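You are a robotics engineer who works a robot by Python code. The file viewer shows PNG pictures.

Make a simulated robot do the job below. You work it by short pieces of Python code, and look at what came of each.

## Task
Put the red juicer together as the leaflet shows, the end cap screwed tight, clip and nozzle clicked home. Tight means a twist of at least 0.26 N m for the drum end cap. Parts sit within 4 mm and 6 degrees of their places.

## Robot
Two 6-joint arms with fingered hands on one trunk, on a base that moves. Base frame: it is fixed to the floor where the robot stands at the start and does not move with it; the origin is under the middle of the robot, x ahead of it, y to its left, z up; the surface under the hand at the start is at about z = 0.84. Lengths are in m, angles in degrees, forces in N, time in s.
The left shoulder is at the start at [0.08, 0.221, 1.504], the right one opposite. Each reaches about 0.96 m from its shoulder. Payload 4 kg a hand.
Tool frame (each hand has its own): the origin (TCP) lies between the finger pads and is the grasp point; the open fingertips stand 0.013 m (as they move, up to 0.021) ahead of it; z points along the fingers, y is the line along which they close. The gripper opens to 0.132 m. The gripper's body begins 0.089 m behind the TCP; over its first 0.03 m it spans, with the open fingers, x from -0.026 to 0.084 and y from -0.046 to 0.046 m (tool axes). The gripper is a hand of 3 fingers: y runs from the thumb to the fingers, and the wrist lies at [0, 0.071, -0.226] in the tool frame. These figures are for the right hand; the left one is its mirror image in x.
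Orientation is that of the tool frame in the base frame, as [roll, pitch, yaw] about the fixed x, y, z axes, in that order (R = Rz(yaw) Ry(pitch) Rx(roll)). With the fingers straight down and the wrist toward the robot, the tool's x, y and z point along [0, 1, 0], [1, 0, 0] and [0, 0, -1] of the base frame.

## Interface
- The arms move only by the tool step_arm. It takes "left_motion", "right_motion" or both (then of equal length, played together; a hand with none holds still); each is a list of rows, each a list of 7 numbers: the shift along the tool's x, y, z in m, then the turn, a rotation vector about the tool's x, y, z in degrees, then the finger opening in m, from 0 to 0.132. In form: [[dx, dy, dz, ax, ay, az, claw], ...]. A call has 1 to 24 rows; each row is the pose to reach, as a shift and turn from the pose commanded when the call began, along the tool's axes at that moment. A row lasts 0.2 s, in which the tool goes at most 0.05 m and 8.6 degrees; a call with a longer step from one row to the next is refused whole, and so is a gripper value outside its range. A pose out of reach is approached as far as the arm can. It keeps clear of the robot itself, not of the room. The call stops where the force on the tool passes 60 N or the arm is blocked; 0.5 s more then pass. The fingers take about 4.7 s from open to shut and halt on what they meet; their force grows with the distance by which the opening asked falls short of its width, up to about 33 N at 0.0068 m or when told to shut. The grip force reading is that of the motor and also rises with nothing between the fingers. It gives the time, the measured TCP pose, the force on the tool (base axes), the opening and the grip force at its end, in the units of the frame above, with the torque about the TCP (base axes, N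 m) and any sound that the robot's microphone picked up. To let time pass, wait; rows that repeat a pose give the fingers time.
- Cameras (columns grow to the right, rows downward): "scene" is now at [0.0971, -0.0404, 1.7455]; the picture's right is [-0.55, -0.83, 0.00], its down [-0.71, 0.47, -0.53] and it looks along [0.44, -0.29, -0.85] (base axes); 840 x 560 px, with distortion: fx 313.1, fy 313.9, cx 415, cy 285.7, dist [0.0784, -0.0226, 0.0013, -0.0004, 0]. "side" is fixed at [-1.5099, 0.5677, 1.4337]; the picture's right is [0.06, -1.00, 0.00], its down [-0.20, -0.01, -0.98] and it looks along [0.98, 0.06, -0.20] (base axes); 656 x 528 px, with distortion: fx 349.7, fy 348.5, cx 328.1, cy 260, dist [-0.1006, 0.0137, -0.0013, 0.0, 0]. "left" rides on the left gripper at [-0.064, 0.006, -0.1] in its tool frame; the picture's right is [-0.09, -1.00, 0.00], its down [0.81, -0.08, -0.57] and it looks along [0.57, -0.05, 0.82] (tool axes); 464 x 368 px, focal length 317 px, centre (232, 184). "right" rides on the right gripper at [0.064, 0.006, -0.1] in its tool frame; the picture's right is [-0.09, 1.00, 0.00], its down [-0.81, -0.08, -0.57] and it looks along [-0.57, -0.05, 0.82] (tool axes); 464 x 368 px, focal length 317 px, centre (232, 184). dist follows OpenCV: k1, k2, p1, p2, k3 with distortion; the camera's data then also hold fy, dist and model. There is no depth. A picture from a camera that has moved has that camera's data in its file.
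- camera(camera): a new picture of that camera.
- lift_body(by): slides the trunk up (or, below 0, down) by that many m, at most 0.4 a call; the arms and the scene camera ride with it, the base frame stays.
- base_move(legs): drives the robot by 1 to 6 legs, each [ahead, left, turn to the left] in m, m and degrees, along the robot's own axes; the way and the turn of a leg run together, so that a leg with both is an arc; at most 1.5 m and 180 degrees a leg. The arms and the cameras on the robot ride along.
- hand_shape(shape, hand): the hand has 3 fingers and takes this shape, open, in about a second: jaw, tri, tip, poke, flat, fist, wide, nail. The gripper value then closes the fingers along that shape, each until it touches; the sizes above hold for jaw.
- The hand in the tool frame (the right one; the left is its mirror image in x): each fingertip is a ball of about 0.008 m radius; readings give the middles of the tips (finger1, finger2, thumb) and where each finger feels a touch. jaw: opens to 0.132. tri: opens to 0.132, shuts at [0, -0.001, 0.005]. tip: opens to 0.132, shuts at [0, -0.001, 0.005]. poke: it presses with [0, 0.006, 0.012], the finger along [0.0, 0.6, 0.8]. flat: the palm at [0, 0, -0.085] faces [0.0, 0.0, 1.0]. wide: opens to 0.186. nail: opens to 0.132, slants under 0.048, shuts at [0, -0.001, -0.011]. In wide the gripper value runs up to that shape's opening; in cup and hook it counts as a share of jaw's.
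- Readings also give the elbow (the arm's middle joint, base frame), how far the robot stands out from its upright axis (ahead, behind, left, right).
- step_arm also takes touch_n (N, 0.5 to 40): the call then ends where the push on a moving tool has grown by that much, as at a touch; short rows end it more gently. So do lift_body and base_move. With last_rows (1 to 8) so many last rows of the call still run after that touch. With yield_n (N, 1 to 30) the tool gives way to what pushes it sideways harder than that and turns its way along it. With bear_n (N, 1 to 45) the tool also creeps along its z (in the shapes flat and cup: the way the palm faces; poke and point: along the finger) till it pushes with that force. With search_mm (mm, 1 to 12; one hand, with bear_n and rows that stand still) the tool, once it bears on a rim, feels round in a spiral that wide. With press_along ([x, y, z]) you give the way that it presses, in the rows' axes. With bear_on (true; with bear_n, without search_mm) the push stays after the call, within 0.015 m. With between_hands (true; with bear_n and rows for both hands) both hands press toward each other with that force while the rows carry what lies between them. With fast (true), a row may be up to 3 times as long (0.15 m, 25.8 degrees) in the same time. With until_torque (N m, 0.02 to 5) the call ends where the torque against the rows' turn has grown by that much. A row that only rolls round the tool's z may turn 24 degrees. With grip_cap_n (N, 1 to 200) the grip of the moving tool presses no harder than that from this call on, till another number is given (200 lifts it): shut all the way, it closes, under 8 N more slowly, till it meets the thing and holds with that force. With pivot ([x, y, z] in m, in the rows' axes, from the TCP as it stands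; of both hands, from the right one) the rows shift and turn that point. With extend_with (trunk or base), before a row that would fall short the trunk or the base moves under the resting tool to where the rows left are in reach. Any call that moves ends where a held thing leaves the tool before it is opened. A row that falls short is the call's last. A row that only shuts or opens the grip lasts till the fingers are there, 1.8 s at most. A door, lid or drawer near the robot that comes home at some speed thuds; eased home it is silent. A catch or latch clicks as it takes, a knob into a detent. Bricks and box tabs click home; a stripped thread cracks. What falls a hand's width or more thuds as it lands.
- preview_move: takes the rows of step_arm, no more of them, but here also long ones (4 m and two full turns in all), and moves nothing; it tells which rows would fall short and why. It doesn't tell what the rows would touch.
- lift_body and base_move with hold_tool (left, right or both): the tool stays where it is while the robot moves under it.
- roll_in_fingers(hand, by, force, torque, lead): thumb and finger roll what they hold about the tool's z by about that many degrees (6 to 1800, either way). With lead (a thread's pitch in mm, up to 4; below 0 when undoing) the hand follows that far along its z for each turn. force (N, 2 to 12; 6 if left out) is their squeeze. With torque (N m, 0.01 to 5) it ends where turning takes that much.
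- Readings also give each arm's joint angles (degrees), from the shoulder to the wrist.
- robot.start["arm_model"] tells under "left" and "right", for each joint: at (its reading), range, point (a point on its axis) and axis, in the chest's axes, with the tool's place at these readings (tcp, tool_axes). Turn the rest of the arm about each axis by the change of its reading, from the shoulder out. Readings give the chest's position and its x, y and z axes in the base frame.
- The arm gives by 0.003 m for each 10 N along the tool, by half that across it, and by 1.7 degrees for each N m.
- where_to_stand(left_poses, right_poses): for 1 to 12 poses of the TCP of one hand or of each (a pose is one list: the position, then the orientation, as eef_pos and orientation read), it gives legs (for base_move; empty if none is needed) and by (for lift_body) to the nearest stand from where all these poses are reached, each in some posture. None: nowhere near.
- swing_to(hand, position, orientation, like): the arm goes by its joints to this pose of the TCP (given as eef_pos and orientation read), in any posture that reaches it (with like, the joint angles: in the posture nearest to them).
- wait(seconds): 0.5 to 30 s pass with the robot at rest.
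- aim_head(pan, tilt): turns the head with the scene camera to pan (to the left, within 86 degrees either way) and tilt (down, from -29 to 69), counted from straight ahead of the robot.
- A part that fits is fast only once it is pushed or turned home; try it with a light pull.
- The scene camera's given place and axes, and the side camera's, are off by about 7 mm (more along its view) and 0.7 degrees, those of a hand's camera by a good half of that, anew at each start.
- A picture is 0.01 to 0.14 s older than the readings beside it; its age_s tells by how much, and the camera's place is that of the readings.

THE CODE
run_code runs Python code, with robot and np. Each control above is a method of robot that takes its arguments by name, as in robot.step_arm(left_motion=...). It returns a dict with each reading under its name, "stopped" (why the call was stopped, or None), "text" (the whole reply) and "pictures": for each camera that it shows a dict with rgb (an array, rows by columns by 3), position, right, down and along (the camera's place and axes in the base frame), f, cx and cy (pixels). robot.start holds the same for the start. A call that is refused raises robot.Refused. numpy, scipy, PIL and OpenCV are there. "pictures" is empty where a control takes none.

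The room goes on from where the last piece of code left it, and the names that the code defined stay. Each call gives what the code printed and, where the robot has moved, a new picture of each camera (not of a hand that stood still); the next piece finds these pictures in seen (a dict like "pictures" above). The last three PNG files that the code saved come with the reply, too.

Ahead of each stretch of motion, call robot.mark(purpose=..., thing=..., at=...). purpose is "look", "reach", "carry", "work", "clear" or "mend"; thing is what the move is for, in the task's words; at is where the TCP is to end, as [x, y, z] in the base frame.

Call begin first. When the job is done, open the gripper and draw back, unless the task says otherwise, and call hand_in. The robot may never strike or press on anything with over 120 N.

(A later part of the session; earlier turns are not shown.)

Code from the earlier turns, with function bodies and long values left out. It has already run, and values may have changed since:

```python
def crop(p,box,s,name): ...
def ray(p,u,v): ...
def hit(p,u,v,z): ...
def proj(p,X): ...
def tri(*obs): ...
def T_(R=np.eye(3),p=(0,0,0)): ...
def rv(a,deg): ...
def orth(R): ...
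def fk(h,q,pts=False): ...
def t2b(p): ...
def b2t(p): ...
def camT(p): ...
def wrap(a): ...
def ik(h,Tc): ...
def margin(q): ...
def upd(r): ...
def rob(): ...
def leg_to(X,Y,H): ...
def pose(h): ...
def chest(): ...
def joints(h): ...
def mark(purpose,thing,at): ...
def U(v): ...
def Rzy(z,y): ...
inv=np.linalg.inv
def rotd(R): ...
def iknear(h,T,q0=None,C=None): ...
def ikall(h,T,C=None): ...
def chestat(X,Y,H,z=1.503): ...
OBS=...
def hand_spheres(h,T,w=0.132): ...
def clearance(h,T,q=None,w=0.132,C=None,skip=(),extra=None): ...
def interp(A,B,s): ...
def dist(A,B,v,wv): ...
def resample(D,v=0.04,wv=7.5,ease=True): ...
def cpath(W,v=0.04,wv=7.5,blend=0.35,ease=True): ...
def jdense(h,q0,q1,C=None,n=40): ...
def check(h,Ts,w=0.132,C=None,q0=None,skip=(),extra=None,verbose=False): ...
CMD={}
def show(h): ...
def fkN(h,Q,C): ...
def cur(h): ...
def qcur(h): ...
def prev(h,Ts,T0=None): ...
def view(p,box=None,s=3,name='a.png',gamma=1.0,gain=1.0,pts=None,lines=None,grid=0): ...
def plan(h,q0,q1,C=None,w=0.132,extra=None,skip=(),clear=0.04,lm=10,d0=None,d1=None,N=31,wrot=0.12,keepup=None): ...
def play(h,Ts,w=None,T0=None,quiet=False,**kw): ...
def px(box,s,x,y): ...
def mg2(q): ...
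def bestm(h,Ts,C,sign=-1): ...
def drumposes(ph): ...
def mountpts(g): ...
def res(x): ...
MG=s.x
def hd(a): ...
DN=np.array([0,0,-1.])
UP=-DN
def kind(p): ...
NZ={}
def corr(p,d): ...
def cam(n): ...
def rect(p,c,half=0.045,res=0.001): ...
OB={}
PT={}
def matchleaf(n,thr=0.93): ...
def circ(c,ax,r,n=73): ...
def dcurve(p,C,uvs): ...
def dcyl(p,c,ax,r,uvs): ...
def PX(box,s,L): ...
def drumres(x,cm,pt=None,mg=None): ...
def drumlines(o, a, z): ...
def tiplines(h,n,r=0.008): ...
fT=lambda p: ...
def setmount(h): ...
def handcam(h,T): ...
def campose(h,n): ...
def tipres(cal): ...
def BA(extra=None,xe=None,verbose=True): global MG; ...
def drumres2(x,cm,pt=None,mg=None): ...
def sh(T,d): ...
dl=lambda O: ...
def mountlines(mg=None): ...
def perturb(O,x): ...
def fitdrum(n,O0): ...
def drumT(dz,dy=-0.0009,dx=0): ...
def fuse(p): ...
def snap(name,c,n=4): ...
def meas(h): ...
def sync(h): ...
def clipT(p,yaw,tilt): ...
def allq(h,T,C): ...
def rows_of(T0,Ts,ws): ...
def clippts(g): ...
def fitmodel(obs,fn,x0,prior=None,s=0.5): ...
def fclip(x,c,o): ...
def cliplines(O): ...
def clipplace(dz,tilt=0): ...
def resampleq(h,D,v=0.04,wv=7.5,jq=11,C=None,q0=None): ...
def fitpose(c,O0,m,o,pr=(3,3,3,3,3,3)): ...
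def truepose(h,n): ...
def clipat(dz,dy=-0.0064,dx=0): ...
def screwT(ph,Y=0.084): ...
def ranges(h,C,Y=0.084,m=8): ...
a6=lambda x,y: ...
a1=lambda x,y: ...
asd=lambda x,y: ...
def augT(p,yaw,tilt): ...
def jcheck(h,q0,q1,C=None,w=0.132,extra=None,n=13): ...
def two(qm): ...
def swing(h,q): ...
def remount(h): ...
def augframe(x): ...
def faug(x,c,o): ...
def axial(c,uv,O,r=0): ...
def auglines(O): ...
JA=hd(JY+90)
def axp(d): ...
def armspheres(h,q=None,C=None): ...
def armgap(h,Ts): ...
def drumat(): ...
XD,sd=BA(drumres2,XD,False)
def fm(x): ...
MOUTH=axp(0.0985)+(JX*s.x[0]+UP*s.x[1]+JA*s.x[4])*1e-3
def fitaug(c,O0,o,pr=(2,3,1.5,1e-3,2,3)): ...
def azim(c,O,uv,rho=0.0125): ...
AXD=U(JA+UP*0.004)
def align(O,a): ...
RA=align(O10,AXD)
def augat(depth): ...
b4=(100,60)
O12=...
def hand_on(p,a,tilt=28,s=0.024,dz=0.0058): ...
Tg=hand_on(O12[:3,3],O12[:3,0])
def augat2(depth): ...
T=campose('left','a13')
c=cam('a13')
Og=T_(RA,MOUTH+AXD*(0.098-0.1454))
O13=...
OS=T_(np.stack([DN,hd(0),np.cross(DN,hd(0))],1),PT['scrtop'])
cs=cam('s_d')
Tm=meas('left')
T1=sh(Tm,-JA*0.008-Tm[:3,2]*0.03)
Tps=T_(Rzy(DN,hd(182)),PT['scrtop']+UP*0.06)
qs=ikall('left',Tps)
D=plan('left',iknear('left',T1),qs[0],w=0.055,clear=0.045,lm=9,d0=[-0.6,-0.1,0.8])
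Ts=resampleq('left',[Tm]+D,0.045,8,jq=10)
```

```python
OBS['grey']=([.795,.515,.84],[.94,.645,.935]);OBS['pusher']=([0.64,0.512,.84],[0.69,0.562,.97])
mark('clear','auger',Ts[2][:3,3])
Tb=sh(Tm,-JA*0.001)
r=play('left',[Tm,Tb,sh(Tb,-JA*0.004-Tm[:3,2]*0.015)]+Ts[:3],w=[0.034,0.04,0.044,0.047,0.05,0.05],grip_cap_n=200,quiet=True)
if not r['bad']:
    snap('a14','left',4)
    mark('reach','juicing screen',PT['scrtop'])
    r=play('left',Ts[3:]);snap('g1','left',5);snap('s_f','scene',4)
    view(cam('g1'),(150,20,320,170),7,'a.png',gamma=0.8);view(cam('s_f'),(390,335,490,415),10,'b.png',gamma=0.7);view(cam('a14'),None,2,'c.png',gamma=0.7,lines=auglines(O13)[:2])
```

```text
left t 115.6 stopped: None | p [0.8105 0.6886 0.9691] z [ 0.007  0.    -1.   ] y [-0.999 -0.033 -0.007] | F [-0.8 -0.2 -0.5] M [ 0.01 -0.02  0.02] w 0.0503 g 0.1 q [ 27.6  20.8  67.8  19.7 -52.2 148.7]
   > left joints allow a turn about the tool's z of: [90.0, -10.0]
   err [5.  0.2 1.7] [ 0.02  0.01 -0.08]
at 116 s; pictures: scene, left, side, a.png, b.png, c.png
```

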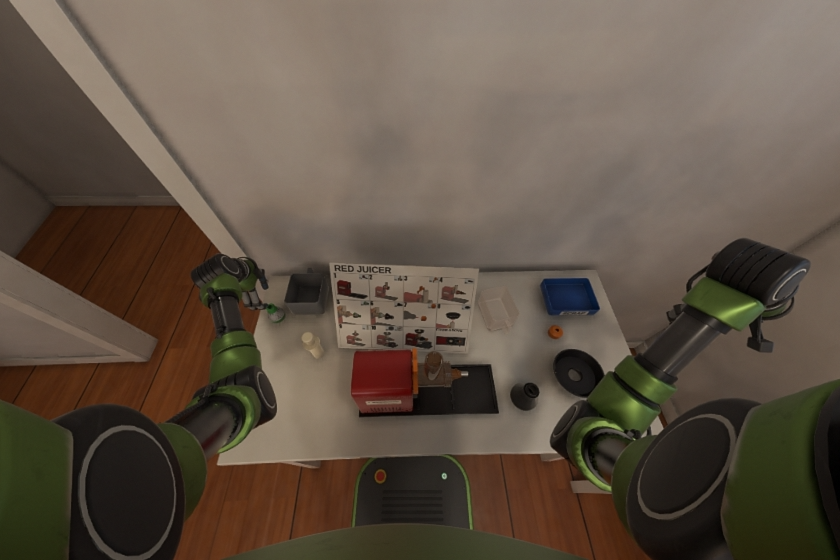

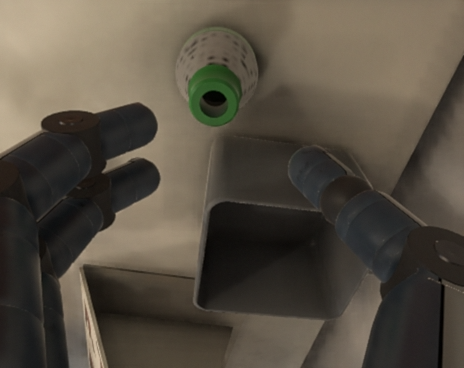

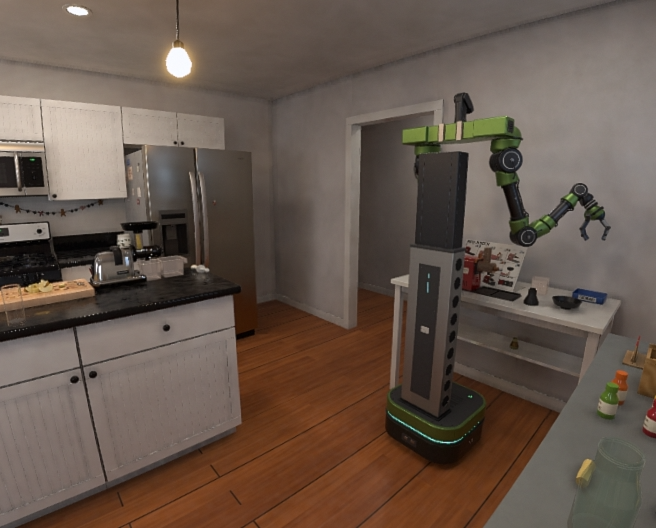

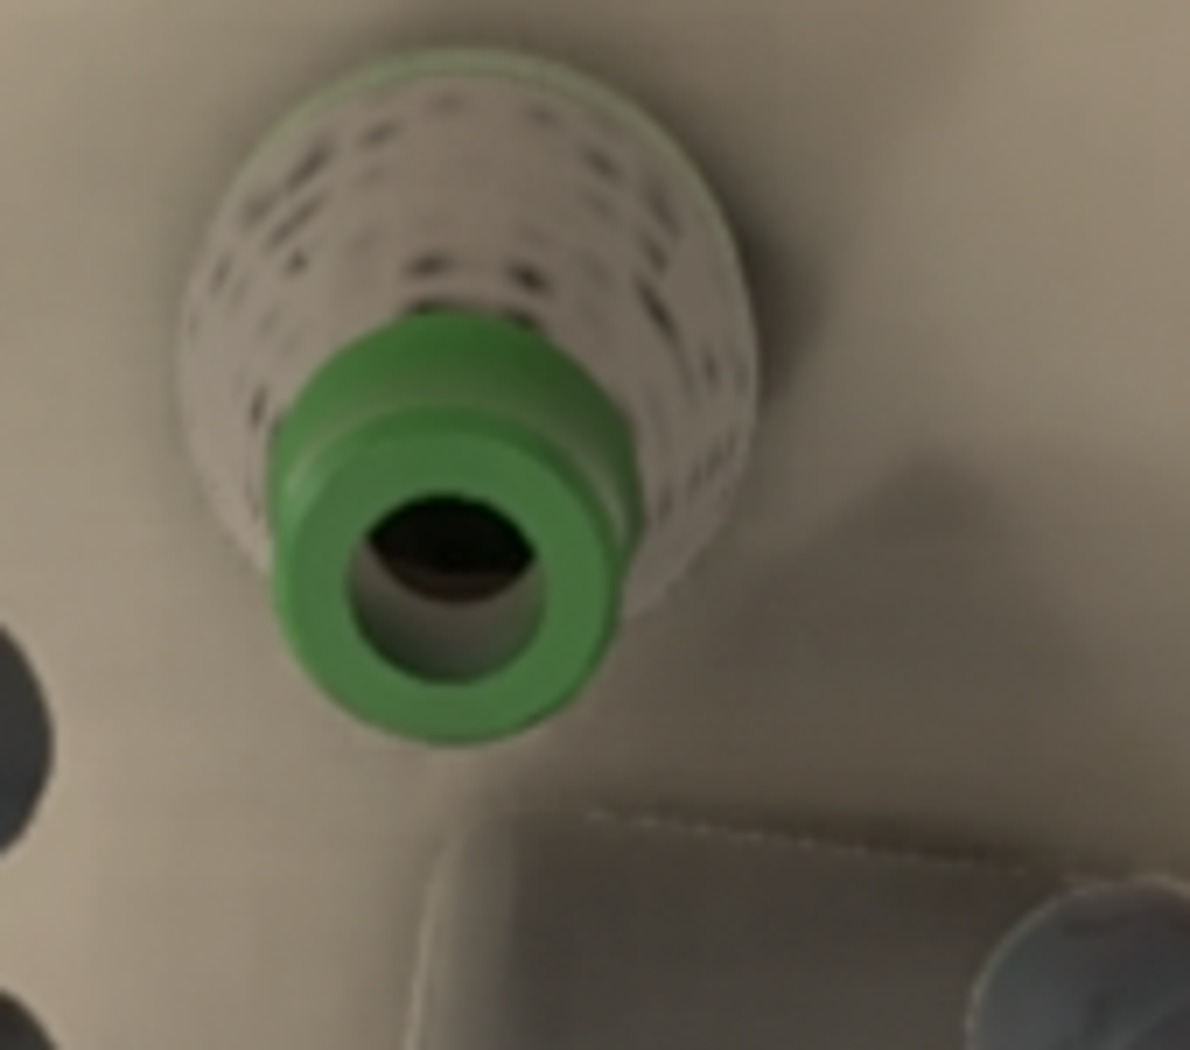

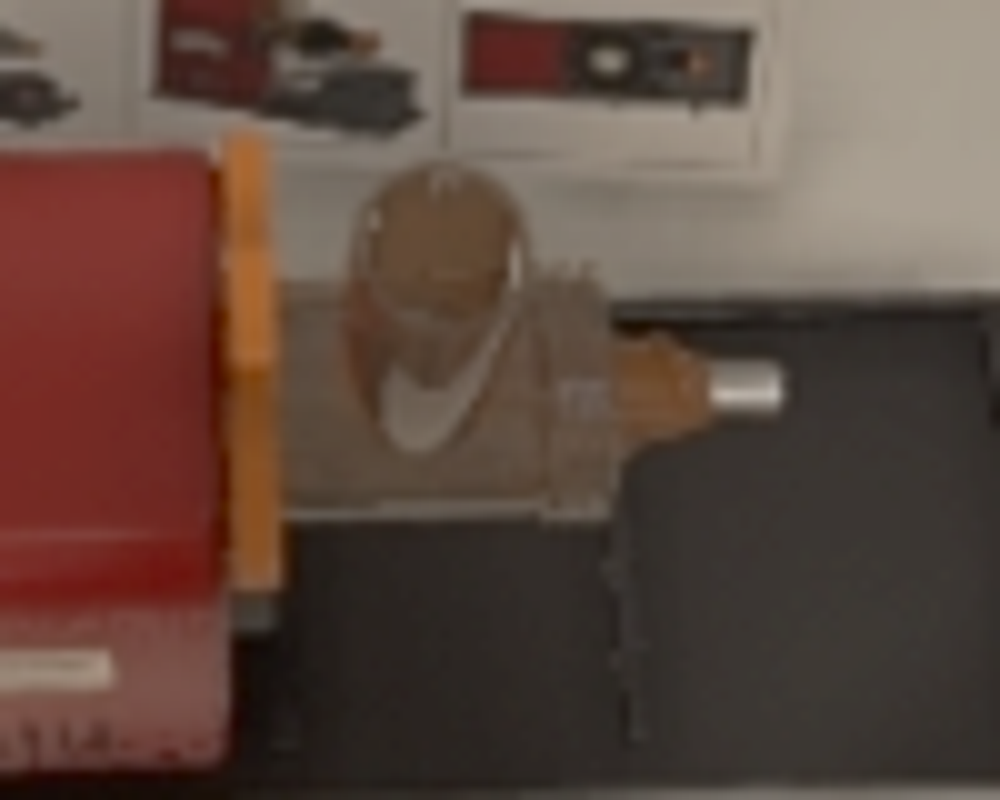

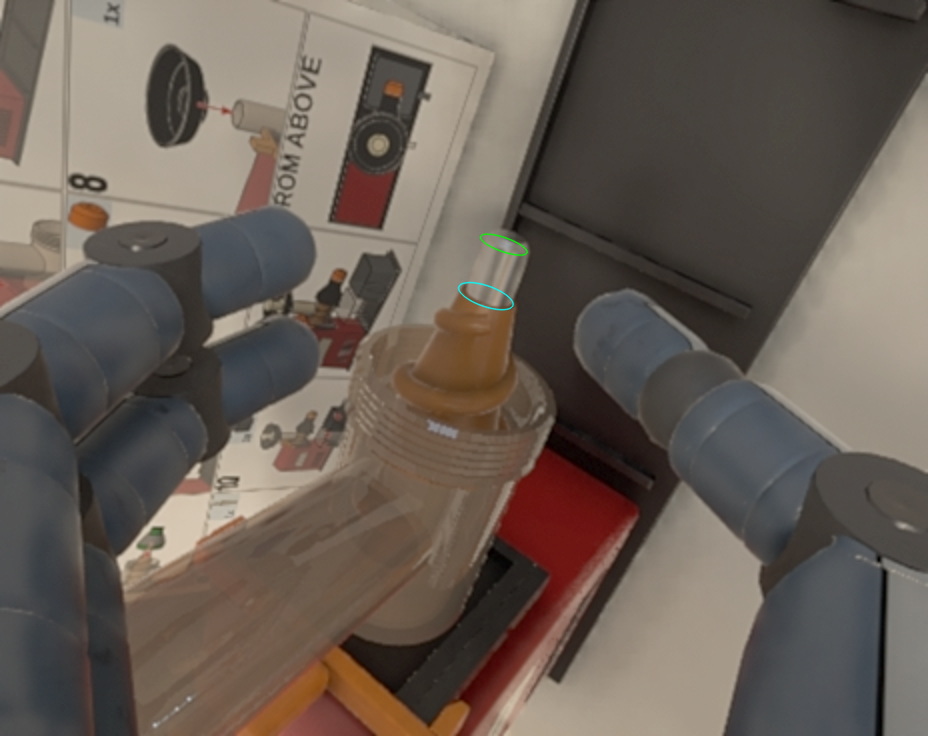

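```python
print(matchleaf('a14',0.92))
OB['scrtop']['g1']=px((150,20),7,447,589)
OB['leafBR']['a14']=px((0,0),2,476,65)
XD,sd=BA(drumres2,XD,False);print(NZ['g1'],NZ['a14'],PT['scrtop'])
def frev(x,c,o): return np.concatenate([dcurve(c,circ(np.r_[x[:2],x[2+2*k]]*1e-3,UP,x[3+2*k]*1e-3),v) for k,v in o.items()])
bg=(150,20)
SO={'g1':{0:PX(bg,7,[(347,590),(449,493),(547,590),(447,685),(380,520),(517,660)]),1:PX(bg,7,[(275,590),(450,747),(622,590),(325,695),(570,700)]),2:PX(bg,7,[(455,309),(340,350),(575,358),(268,480),(643,510)]),3:PX(bg,7,[(180,370),(759,370),(215,505),(720,515),(465,75)]),4:PX(bg,7,[(465,46),(300,105),(630,105)])},
'a1':{1:PX((0,0),3,[(499,572),(508,598),(535,617),(549,617)]),2:PX((0,0),3,[(535,532),(560,545),(580,570)]),3:PX((0,0),3,[(578,454),(620,470),(655,510),(667,545)]),4:PX((0,0),3,[(610,434),(645,450),(675,485),(686,515)])}}
XS=fitmodel(SO,frev,[804,689,907,7.7,906,13,887,15.5,853,26.5,840,26],prior=lambda x:[(x[2]-x[4]-1)/.3,(x[10]-840)/1])
```

```text
[('L31', -0.4, 1.1), ('L32', -0.2, 1.0)]
scene [ 2.36  2.31  0.56  0.25  0.39 -0.12] +- [2.04 1.99 1.36 0.12 0.12 0.07]
right [ 1.86  1.72  5.32 -0.03 -0.14  0.46] +- [0.26 0.24 0.41 0.05 0.05 0.07]
left [ 3.93  1.75  0.84  0.05 -0.03 -0.2 ] +- [0.4  0.4  0.61 0.1  0.12 0.12]
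mount [ 0.543   0.2323  0.9952  0.3204  0.0406  0.0474  0.034   0.0111  0.0082  0.0394 -0.0406 -0.048 ] +- [0.0002 0.0004 0.0005 0.1134]
[-0.1831 -0.1676 -0.053   0.0134 -0.0137 -0.0027] [-0.1545 -0.1266 -0.1947  0.0109 -0.0408  0.035 ] [0.8042 0.6886 0.9074]
[804.48 688.71 907.39   7.48 906.36  13.07 888.67  15.5  854.89  27.26 840.85  27.07] 
+- [0.56 0.53 0.77 0.12 0.75 0.16 0.75 0.18 0.78 0.18 0.73 0.31] max res px 0.7 nz 0.27
at 116 s; pictures: none, as the robot has not moved
```

```python
SC=np.r_[XS[:2],XS[10]]*1e-3
Tg=T_(Rzy(DN,hd(182)),np.r_[SC[:2],0.903]-hd(182)*0.002)
CMD['left']=truepose('left','g1')
Ts=cpath([cur('left'),Tg],v=0.02)
mark('reach','juicing screen',Tg[:3,3])
r=play('left',Ts,w=np.maximum(0.04,np.linspace(0.047,0.036,len(Ts))))
snap('g2','left',4);print(inv(Tg)@meas('left'))
def scrlines(O): return [circ(O[:3,3]+O[:3,2]*(XS[2+2*k]-XS[10])*1e-3,O[:3,2],XS[3+2*k]*1e-3) for k in range(5)]
OS=T_(p=SC)
view(cam('g2'),(120,50,340,230),5,'a.png',gamma=0.8,lines=scrlines(OS))
```

```text
left t 117.0 stopped: None | p [0.8049 0.6883 0.9021] z [ 0.005 -0.002 -1.   ] y [-0.999 -0.033 -0.005] | F [ 0.1 -0.5  0.5] M [-0.01  0.01  0.03] w 0.0398 g 0.1 q [ 27.9  23.1  52.8  24.4 -40.7 141.8]
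   > left joints allow a turn about the tool's z of: [50.0, -10.0]
   err [-1.6 -0.4 -0.9] [-0.09 -0.3  -0.1 ]
[[ 1.     -0.002  -0.0001  0.0004]
 [ 0.002   1.     -0.0054  0.0019]
 [ 0.0001  0.0054  1.      0.0014]
 [ 0.      0.      0.      1.    ]]
at 117 s; pictures: scene, left, side, a.png
```

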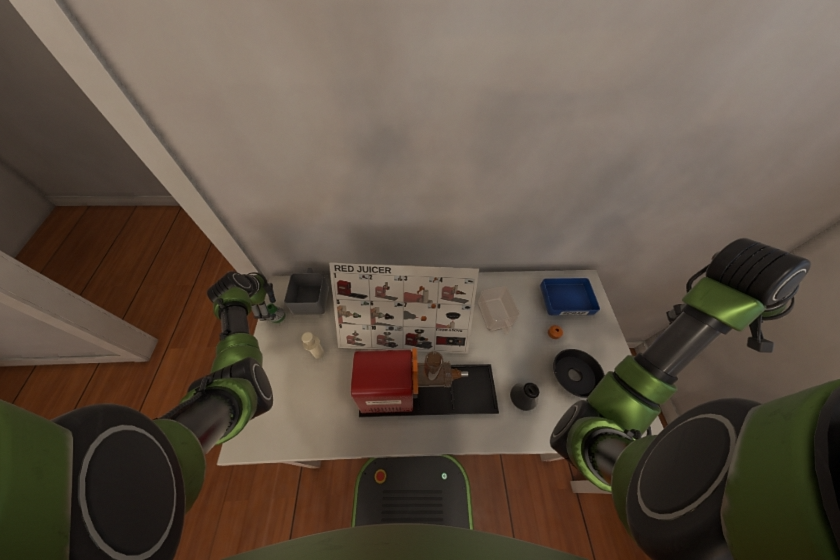

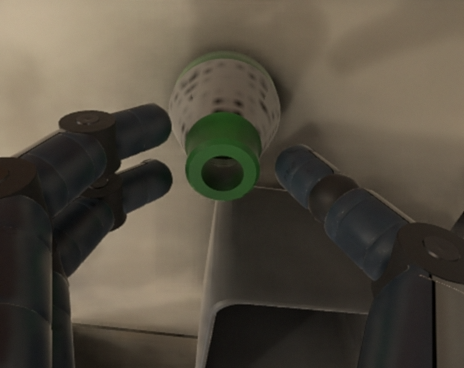

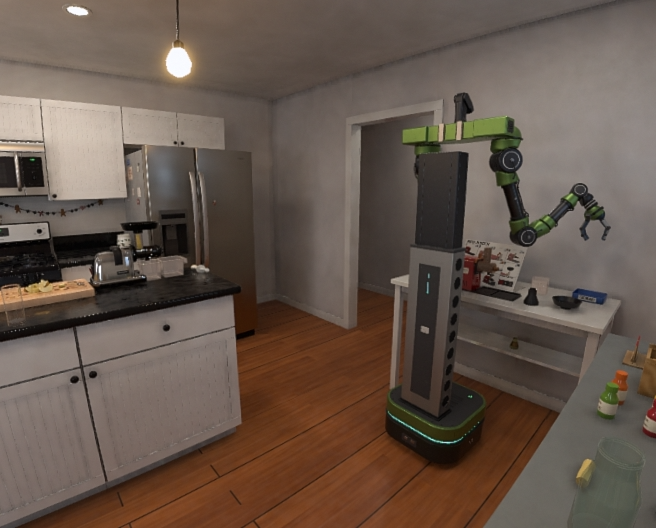

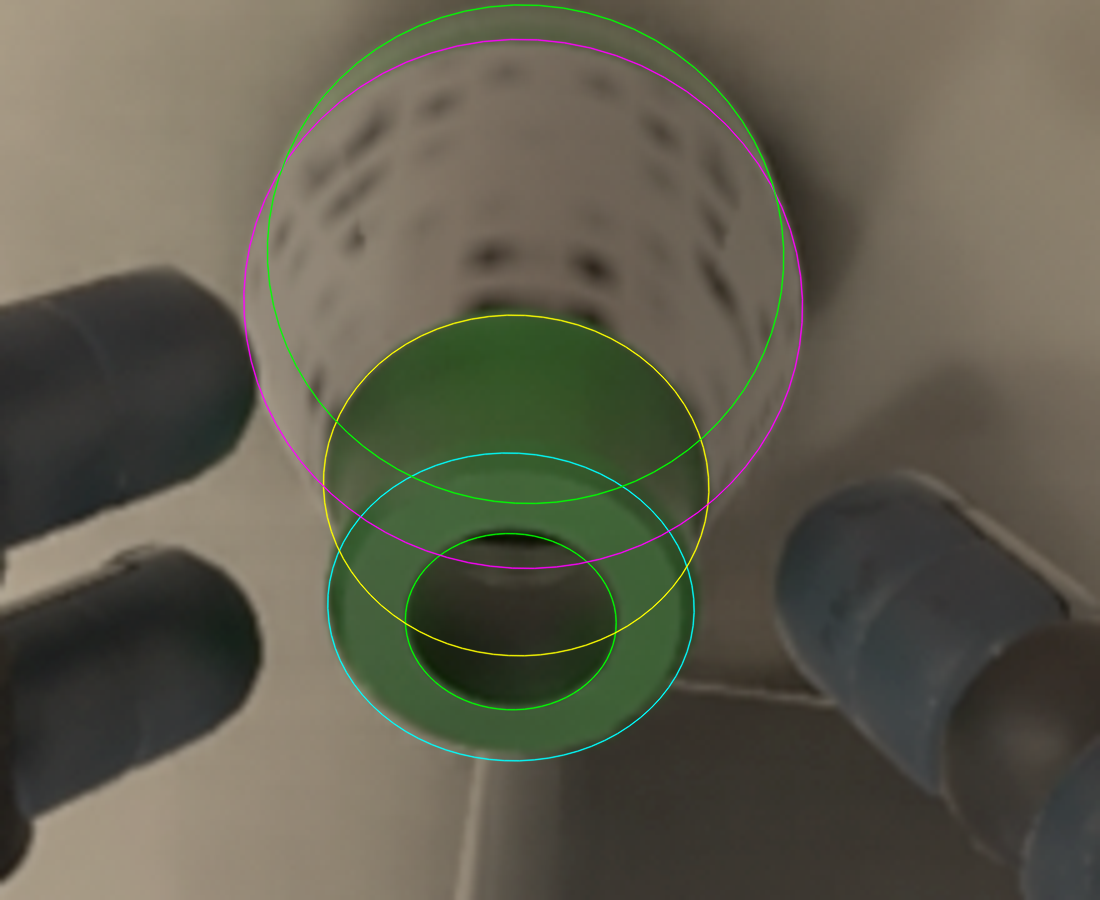

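```python
Tg2=sh(Tg,[0.0016,0.0002,0.001])
r=play('left',[Tg2,Tg2],w=[0.036,0.012],grip_cap_n=20);print(r['left_fingertips'])
snap('g3','left',4)
view(cam('g3'),(120,50,340,230),4,'a.png',gamma=0.8,lines=scrlines(OS))
out=[]
for X in (0.02,0.06,0.1,0.14):
  for Y in (0,-0.04,-0.08,-0.11):
    for z in (1.3,1.34,1.38,1.42,1.46):
      C=chestat(X,Y,-1.6,z);rr=[x for x in ranges('right',C,m=7)['B'] if x[0]<=0<=x[1]]
      b=max((bestm('left',[screwT(ph,y) for y in (0.005,0.09)],C),ph) for ph in (10,15,20,25,30,35,40))
      if rr: out.append((b,X,Y,z,rr[0]))
out.sort(reverse=True)
for o in out[:14]: print(o)
```

```text
left t 118.2 stopped: None | p [0.8064 0.6882 0.9031] z [ 0.005 -0.002 -1.   ] y [-0.999 -0.033 -0.005] | F [ 1.6 -0.8 -0.6] M [ 0.    0.01 -0.03] w 0.0212 g 13.1 q [ 27.8  23.4  52.6  24.3 -40.8 142. ]
   > left_touch: [[-0.0079, 0.0117, 0.0049], [0.0075, 0.0124, 0.0035], [0.0001, -0.0108, 0.0028]]
   > left joints allow a turn about the tool's z of: [50.0, -10.0]
   err [-1.6 -0.8 -0.9] [-0.09 -0.3  -0.1 ]
[[-0.0127, 0.0168, 0.0049], [0.0118, 0.017, 0.0045], [-0.0001, -0.0175, 0.003]]
((18.6, 30), 0.02, -0.11, 1.38, [-90, 160])
((18.5, 20), 0.02, -0.11, 1.3, [-90, 140])
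((18.3, 40), 0.02, -0.11, 1.42, [-90, 170])
((18.3, 25), 0.02, -0.11, 1.34, [-90, 150])
((16.8, 40), 0.02, -0.08, 1.42, [-90, 150])
((16.7, 15), 0.06, -0.11, 1.3, [-90, 140])
((16.4, 25), 0.02, -0.08, 1.34, [-90, 130])
((16.4, 20), 0.02, -0.08, 1.3, [-90, 120])
((16.3, 20), 0.06, -0.11, 1.34, [-90, 150])
((16.2, 30), 0.02, -0.08, 1.38, [-90, 140])
((15.9, 35), 0.06, -0.11, 1.42, [-90, 170])
((15.4, 25), 0.06, -0.11, 1.38, [-90, 160])
((14.8, 40), 0.06, -0.11, 1.46, [-90, 180])
((14.5, 15), 0.06, -0.08, 1.3, [-90, 120])
at 118 s; pictures: scene, left, side, a.png
```

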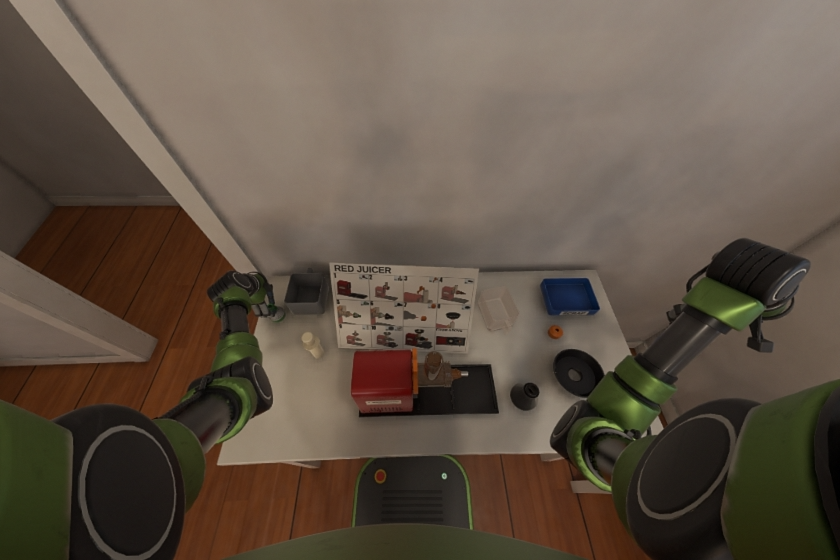

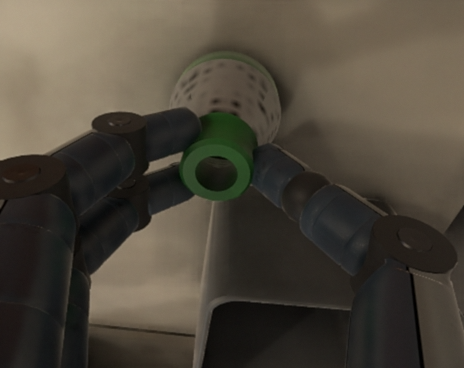

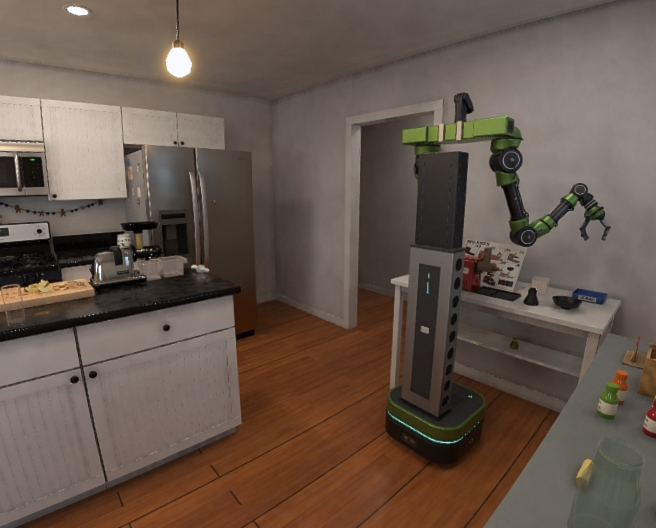

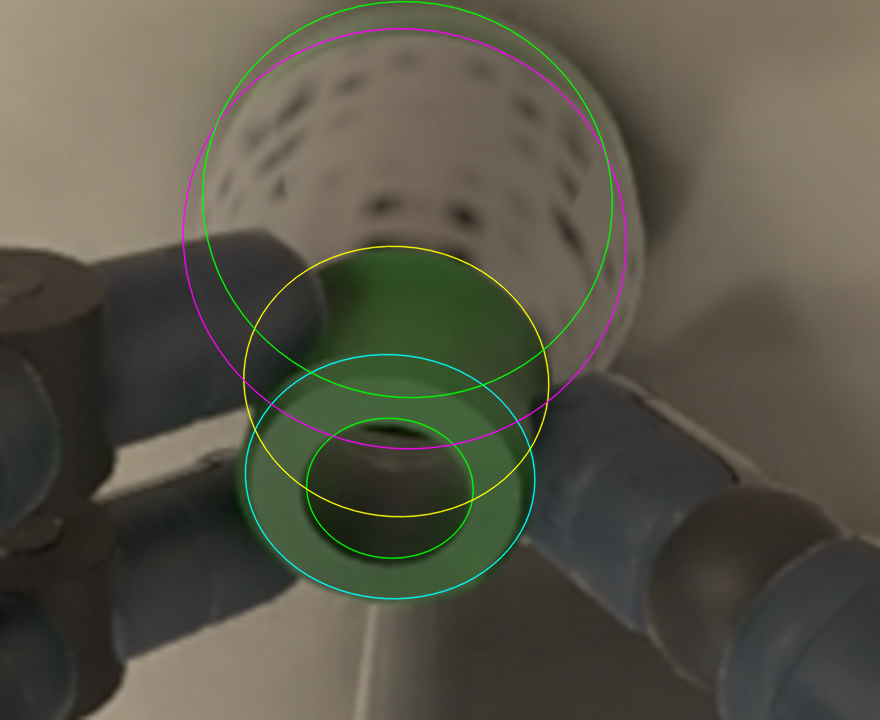

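```python
OBS.pop('screen');ST2=(0.06,-0.10,-1.6,1.42);C2=chestat(*ST2)
EXS=[(0,0,0.05,0.032),(0,0,0.02,0.02)]
qi=[q for q in ikall('left',screwT(35,-0.005),C2) if q[4]<0][0];print(qi,(chest()@fk('left',qi))[:3,3])
T0=meas('left');T1=sh(T0,UP*0.02)
D=plan('left',iknear('left',T1),qi,w=0.025,extra=EXS,clear=0.045,lm=10,d0=[-0.3,0,1])
Ts=resampleq('left',[T0]+D,0.042,7.5,jq=10);check('left',Ts,w=0.025,extra=EXS,verbose=True);CMD['left']=T0;prev('left',Ts);print(min(armgap('left',Ts)))
for s in np.linspace(0,1,6):
    C=interp(chest(),sh(C2,UP*0.16),s);print(clearance('left',C@fk('left',qi),qi,0.025,C,(),EXS),end=' ')
    C=interp(sh(C2,UP*0.16),C2,s);print(clearance('left',C@fk('left',qi),qi,0.025,C,(),EXS))
print((C2@fk('right',joints('right')))[:3,3])
```

```text
[ -43.849    17.246    72.4598  -67.8276 -100.2442  156.3226] [0.678  0.339  1.1526]
0 [0.8078 0.6879 0.9198] [ 28.  23.  55.  23. -43. 144.] (-0.0022, 'table', 19)
1 [0.7995 0.6933 0.9441] [ 26.  20.  64.  17. -47. 145.] (0.021, 'grey', 19)
2 [0.7855 0.6968 0.9691] [ 25.  17.  73.   9. -52. 146.] (0.0313, 'grey', 19)
3 [0.7666 0.691  0.9928] [ 22.  13.  81.   1. -57. 148.] (0.0388, 'grey', 19)
4 [0.7435 0.6691 1.0129] [ 17.   8.  90.  -7. -61. 150.] (0.0477, 'grey', 19)
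5 [0.7223 0.6399 1.0311] [ 12.   4.  97. -13. -64. 151.] (0.0646, 'grey', 19)
6 [0.7026 0.6119 1.0524] [  6.   0. 104. -18. -68. 152.] (0.0526, 'leaf3', 13)
7 [0.6836 0.5842 1.0749] [ -0.  -2. 109. -24. -73. 154.] (0.0424, 'leaf3', 13)
8 [0.668  0.5533 1.0928] [ -8.  -4. 112. -32. -77. 155.] (0.0441, 'leaf3', 11)
9 [0.6604 0.5224 1.1027] [-16.  -4. 110. -39. -81. 156.] (0.0411, 'leaf3', 8)
10 [0.6571 0.4901 1.1116] [-23.  -2. 107. -46. -85. 157.] (0.0463, 'leaf3', 8)
11 [0.6559 0.4547 1.1232] [-30.   1. 102. -52. -90. 157.] (0.0497, 'leaf3', 5)
12 [0.6574 0.4172 1.1362] [-36.   5.  96. -57. -95. 157.] (0.0505, 'leaf3', 5)
13 [0.6639 0.3818 1.1455] [-40.  10.  87. -62. -98. 157.] (0.0464, 'leaf3', 5)
14 [0.6734 0.3526 1.1503] [-43.  15.  77. -66. -99. 156.] (0.0383, 'leaf3', 8)
15 [0.678  0.339  1.1526] [ -44.   17.   72.  -68. -100.  157.] (0.0345, 'leaf3', 8)
rows 16 margin (15.0, 11) clear (-0.0022, 'table', 19, 0) max joint step 9.6 end [ -44.   17.   72.  -68. -100.  157.]
every row is in reach
0.209
(0.0345, 'leaf3', 8) (0.0907, 'chute', 19)
(0.0527, 'chute', 24) (0.0831, 'chute', 19)
(0.0462, 'chute', 3) (0.0555, 'augtip', 19)
(0.0228, 'chute', 19) (0.0287, 'augtip', 19)
(0.0317, 'chute', 19) (0.0099, 'augtip', 19)
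(0.0907, 'chute', 19) (0.0075, 'augtip', 19)
[ 0.4301 -0.6865  1.0694]
at 118 s; pictures: scene, side
```

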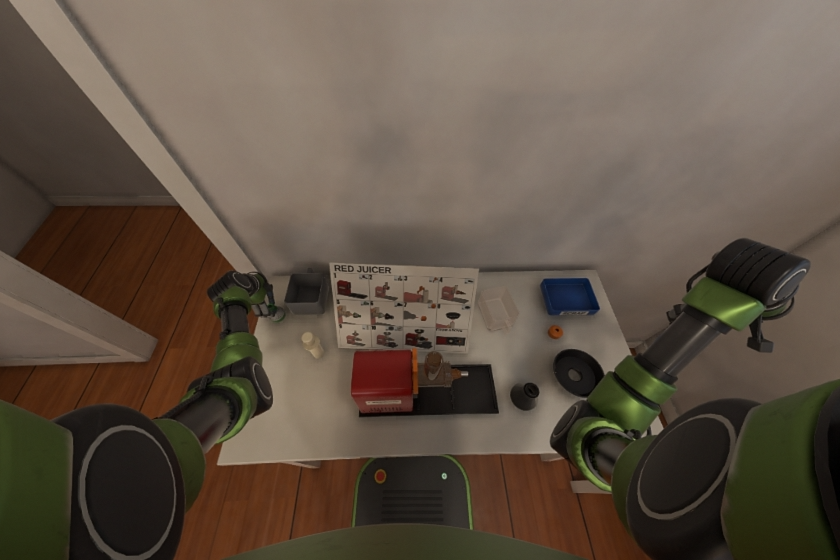

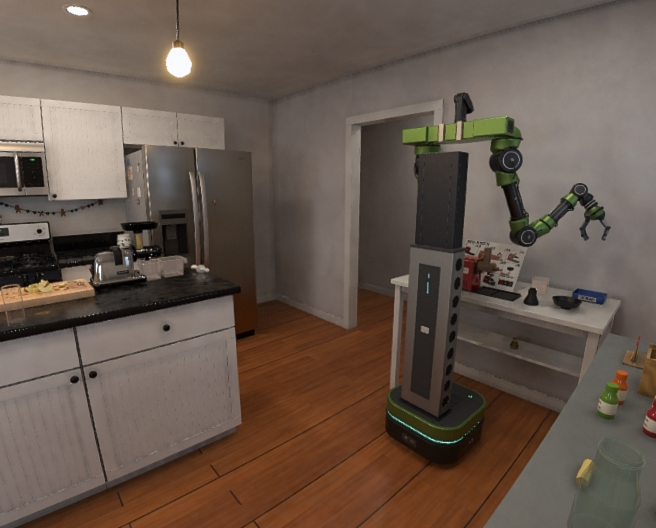

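```python
qi=[q for q in ikall('left',sh(screwT(35,-0.005),[-0.012,0,0.03]),C2) if q[4]<0][0];print(qi)
D=plan('left',iknear('left',T1),qi,w=0.025,extra=EXS,clear=0.045,lm=10,d0=[-0.3,0,1])
Ts=resampleq('left',[T0]+D,0.042,7.5,jq=10);check('left',Ts[1:],w=0.025,extra=EXS)
mark('carry','juicing screen',screwT(35,0.087)[:3,3])
r=play('left',Ts,grip_cap_n=14)
if not r['bad']:
    L=leg_to(ST2[0],ST2[1],rob()[2]);print(L)
    r=upd(robot.base_move(legs=[L]));CMD.clear();show('left');print(rob(),chest()[:3,3])
    snap('g4','left',4);snap('s_g','scene',4);snap('p2','right',3)
```

```text
[ -44.8651   15.5252   79.9055  -68.9051 -103.3007  151.2697]
rows 15 margin (12.1, 14) clear (0.0204, 'grey', 19, 0) max joint step 10.3 end [ -45.   15.   80.  -69. -103.  151.]
left t 122.4 stopped: None | p [0.666  0.3354 1.1842] z [-0.005  1.     0.002] y [-0.819 -0.005  0.574] | F [ 0.7  0.4 -0.5] M [-0.01 -0.04  0.  ] w 0.0195 g 10.0 q [ -45.2   15.4   80.5  -69.2 -103.7  150.8]
   > left_touch: [[-0.0076, 0.0116, 0.0042], [0.0084, 0.0111, 0.0035], [-0.0003, -0.0108, 0.0039]]
   > left joints allow a turn about the tool's z of: [30.0, -20.0]
   err [-0.1 -3.5  1.6] [ 0.24  0.06 -0.09]
[-0.12129781028565778, -0.34240114435350305, 0.0]
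left t 125.4 stopped: None | p [0.5379 0.0023 1.1837] z [-0.011  1.     0.004] y [-0.819 -0.011  0.574] | F [ 0.6  0.6 -1. ] M [-0.04  0.01  0.  ] w 0.0196 g 9.8 q [ -45.1   15.2   80.7  -69.2 -103.7  150.7]
   > left_touch: [[-0.0076, 0.0114, 0.0044], [0.0075, 0.0111, 0.0039], [-0.0003, -0.0107, 0.0046]]
[ 0.0677 -0.0907 -1.2   ] [ 0.069  -0.0973  1.5791]
at 125 s; pictures: scene, right, left, side
```

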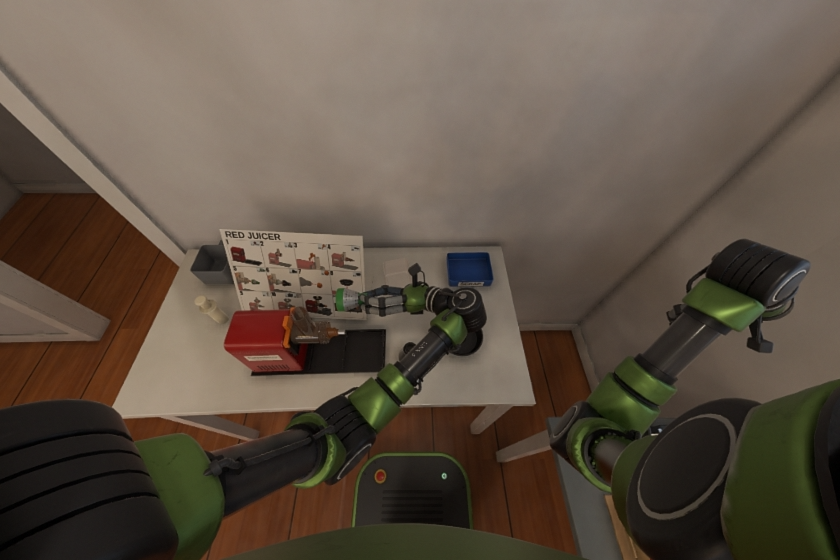

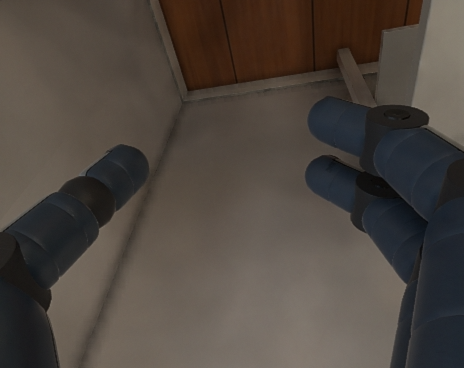

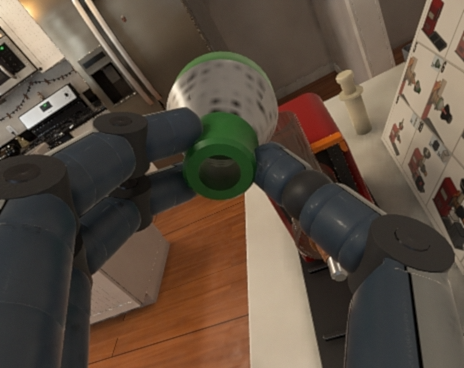

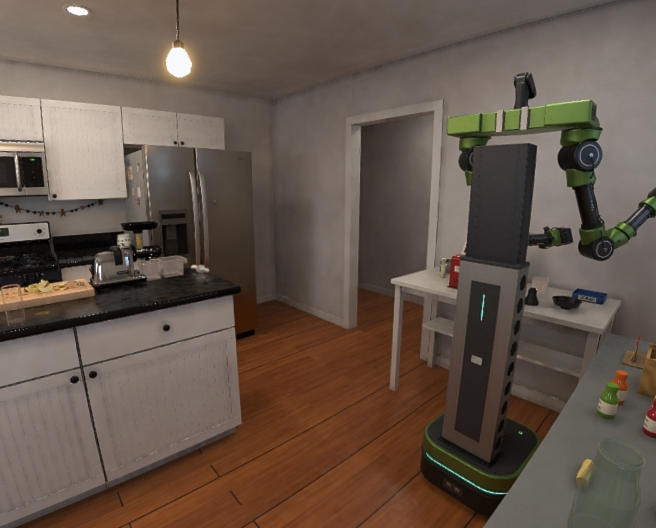

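```python
mark('carry','juicing screen',screwT(35,0.087)[:3,3])
r=upd(robot.lift_body(by=-0.16));CMD.clear();show('left');print(chest()[:3,3],r['left_fingertips'])
snap('g5','left',5);snap('s_h','scene',4)
print(matchleaf('g5',0.9),matchleaf('g4',0.9),matchleaf('s_h',0.92))
view(cam('g5'),(120,20,380,240),6,'a.png',gamma=0.7,lines=[circ(MOUTH,JA,.0277),circ(MOUTH,JA,.0327)]+mountlines())
```

```text
left t 127.9 stopped: None | p [0.5394 0.0037 1.0241] z [-0.013  1.     0.003] y [-0.819 -0.012  0.574] | F [-0.8  0.2 -0.8] M [0.01 0.01 0.02] w 0.0212 g 9.5 q [ -45.1   15.4   80.6  -69.2 -103.6  150.7]
   > left_touch: [[-0.0077, 0.0119, 0.0041], [0.0073, 0.0119, 0.0039], [-0.0004, -0.0106, 0.0026]]
[ 0.0683 -0.0954  1.4186] [[-0.0115, 0.017, 0.0055], [0.0122, 0.017, 0.0033], [0.0, -0.0167, 0.0027]]
[('L02', -3.6, 0.8), ('L12', -1.9, 0.5), ('L22', -1.1, 0.3)] [('L01', -3.2, 1.0), ('L02', -3.0, 1.5), ('L12', -1.9, 1.2)] [('L00', 0.4, -0.1), ('L01', 0.7, -0.3), ('L10', 0.3, -0.1), ('L11', 0.4, -0.1), ('L20', 0.1, -0.2), ('L21', 0.2, -0.2), ('L22', 0.7, -0.4), ('L30', -0.1, -0.2), ('L31', -0.1, -0.3), ('L32', -0.2, -0.5)]
at 128 s; pictures: scene, right, left, side, a.png
```

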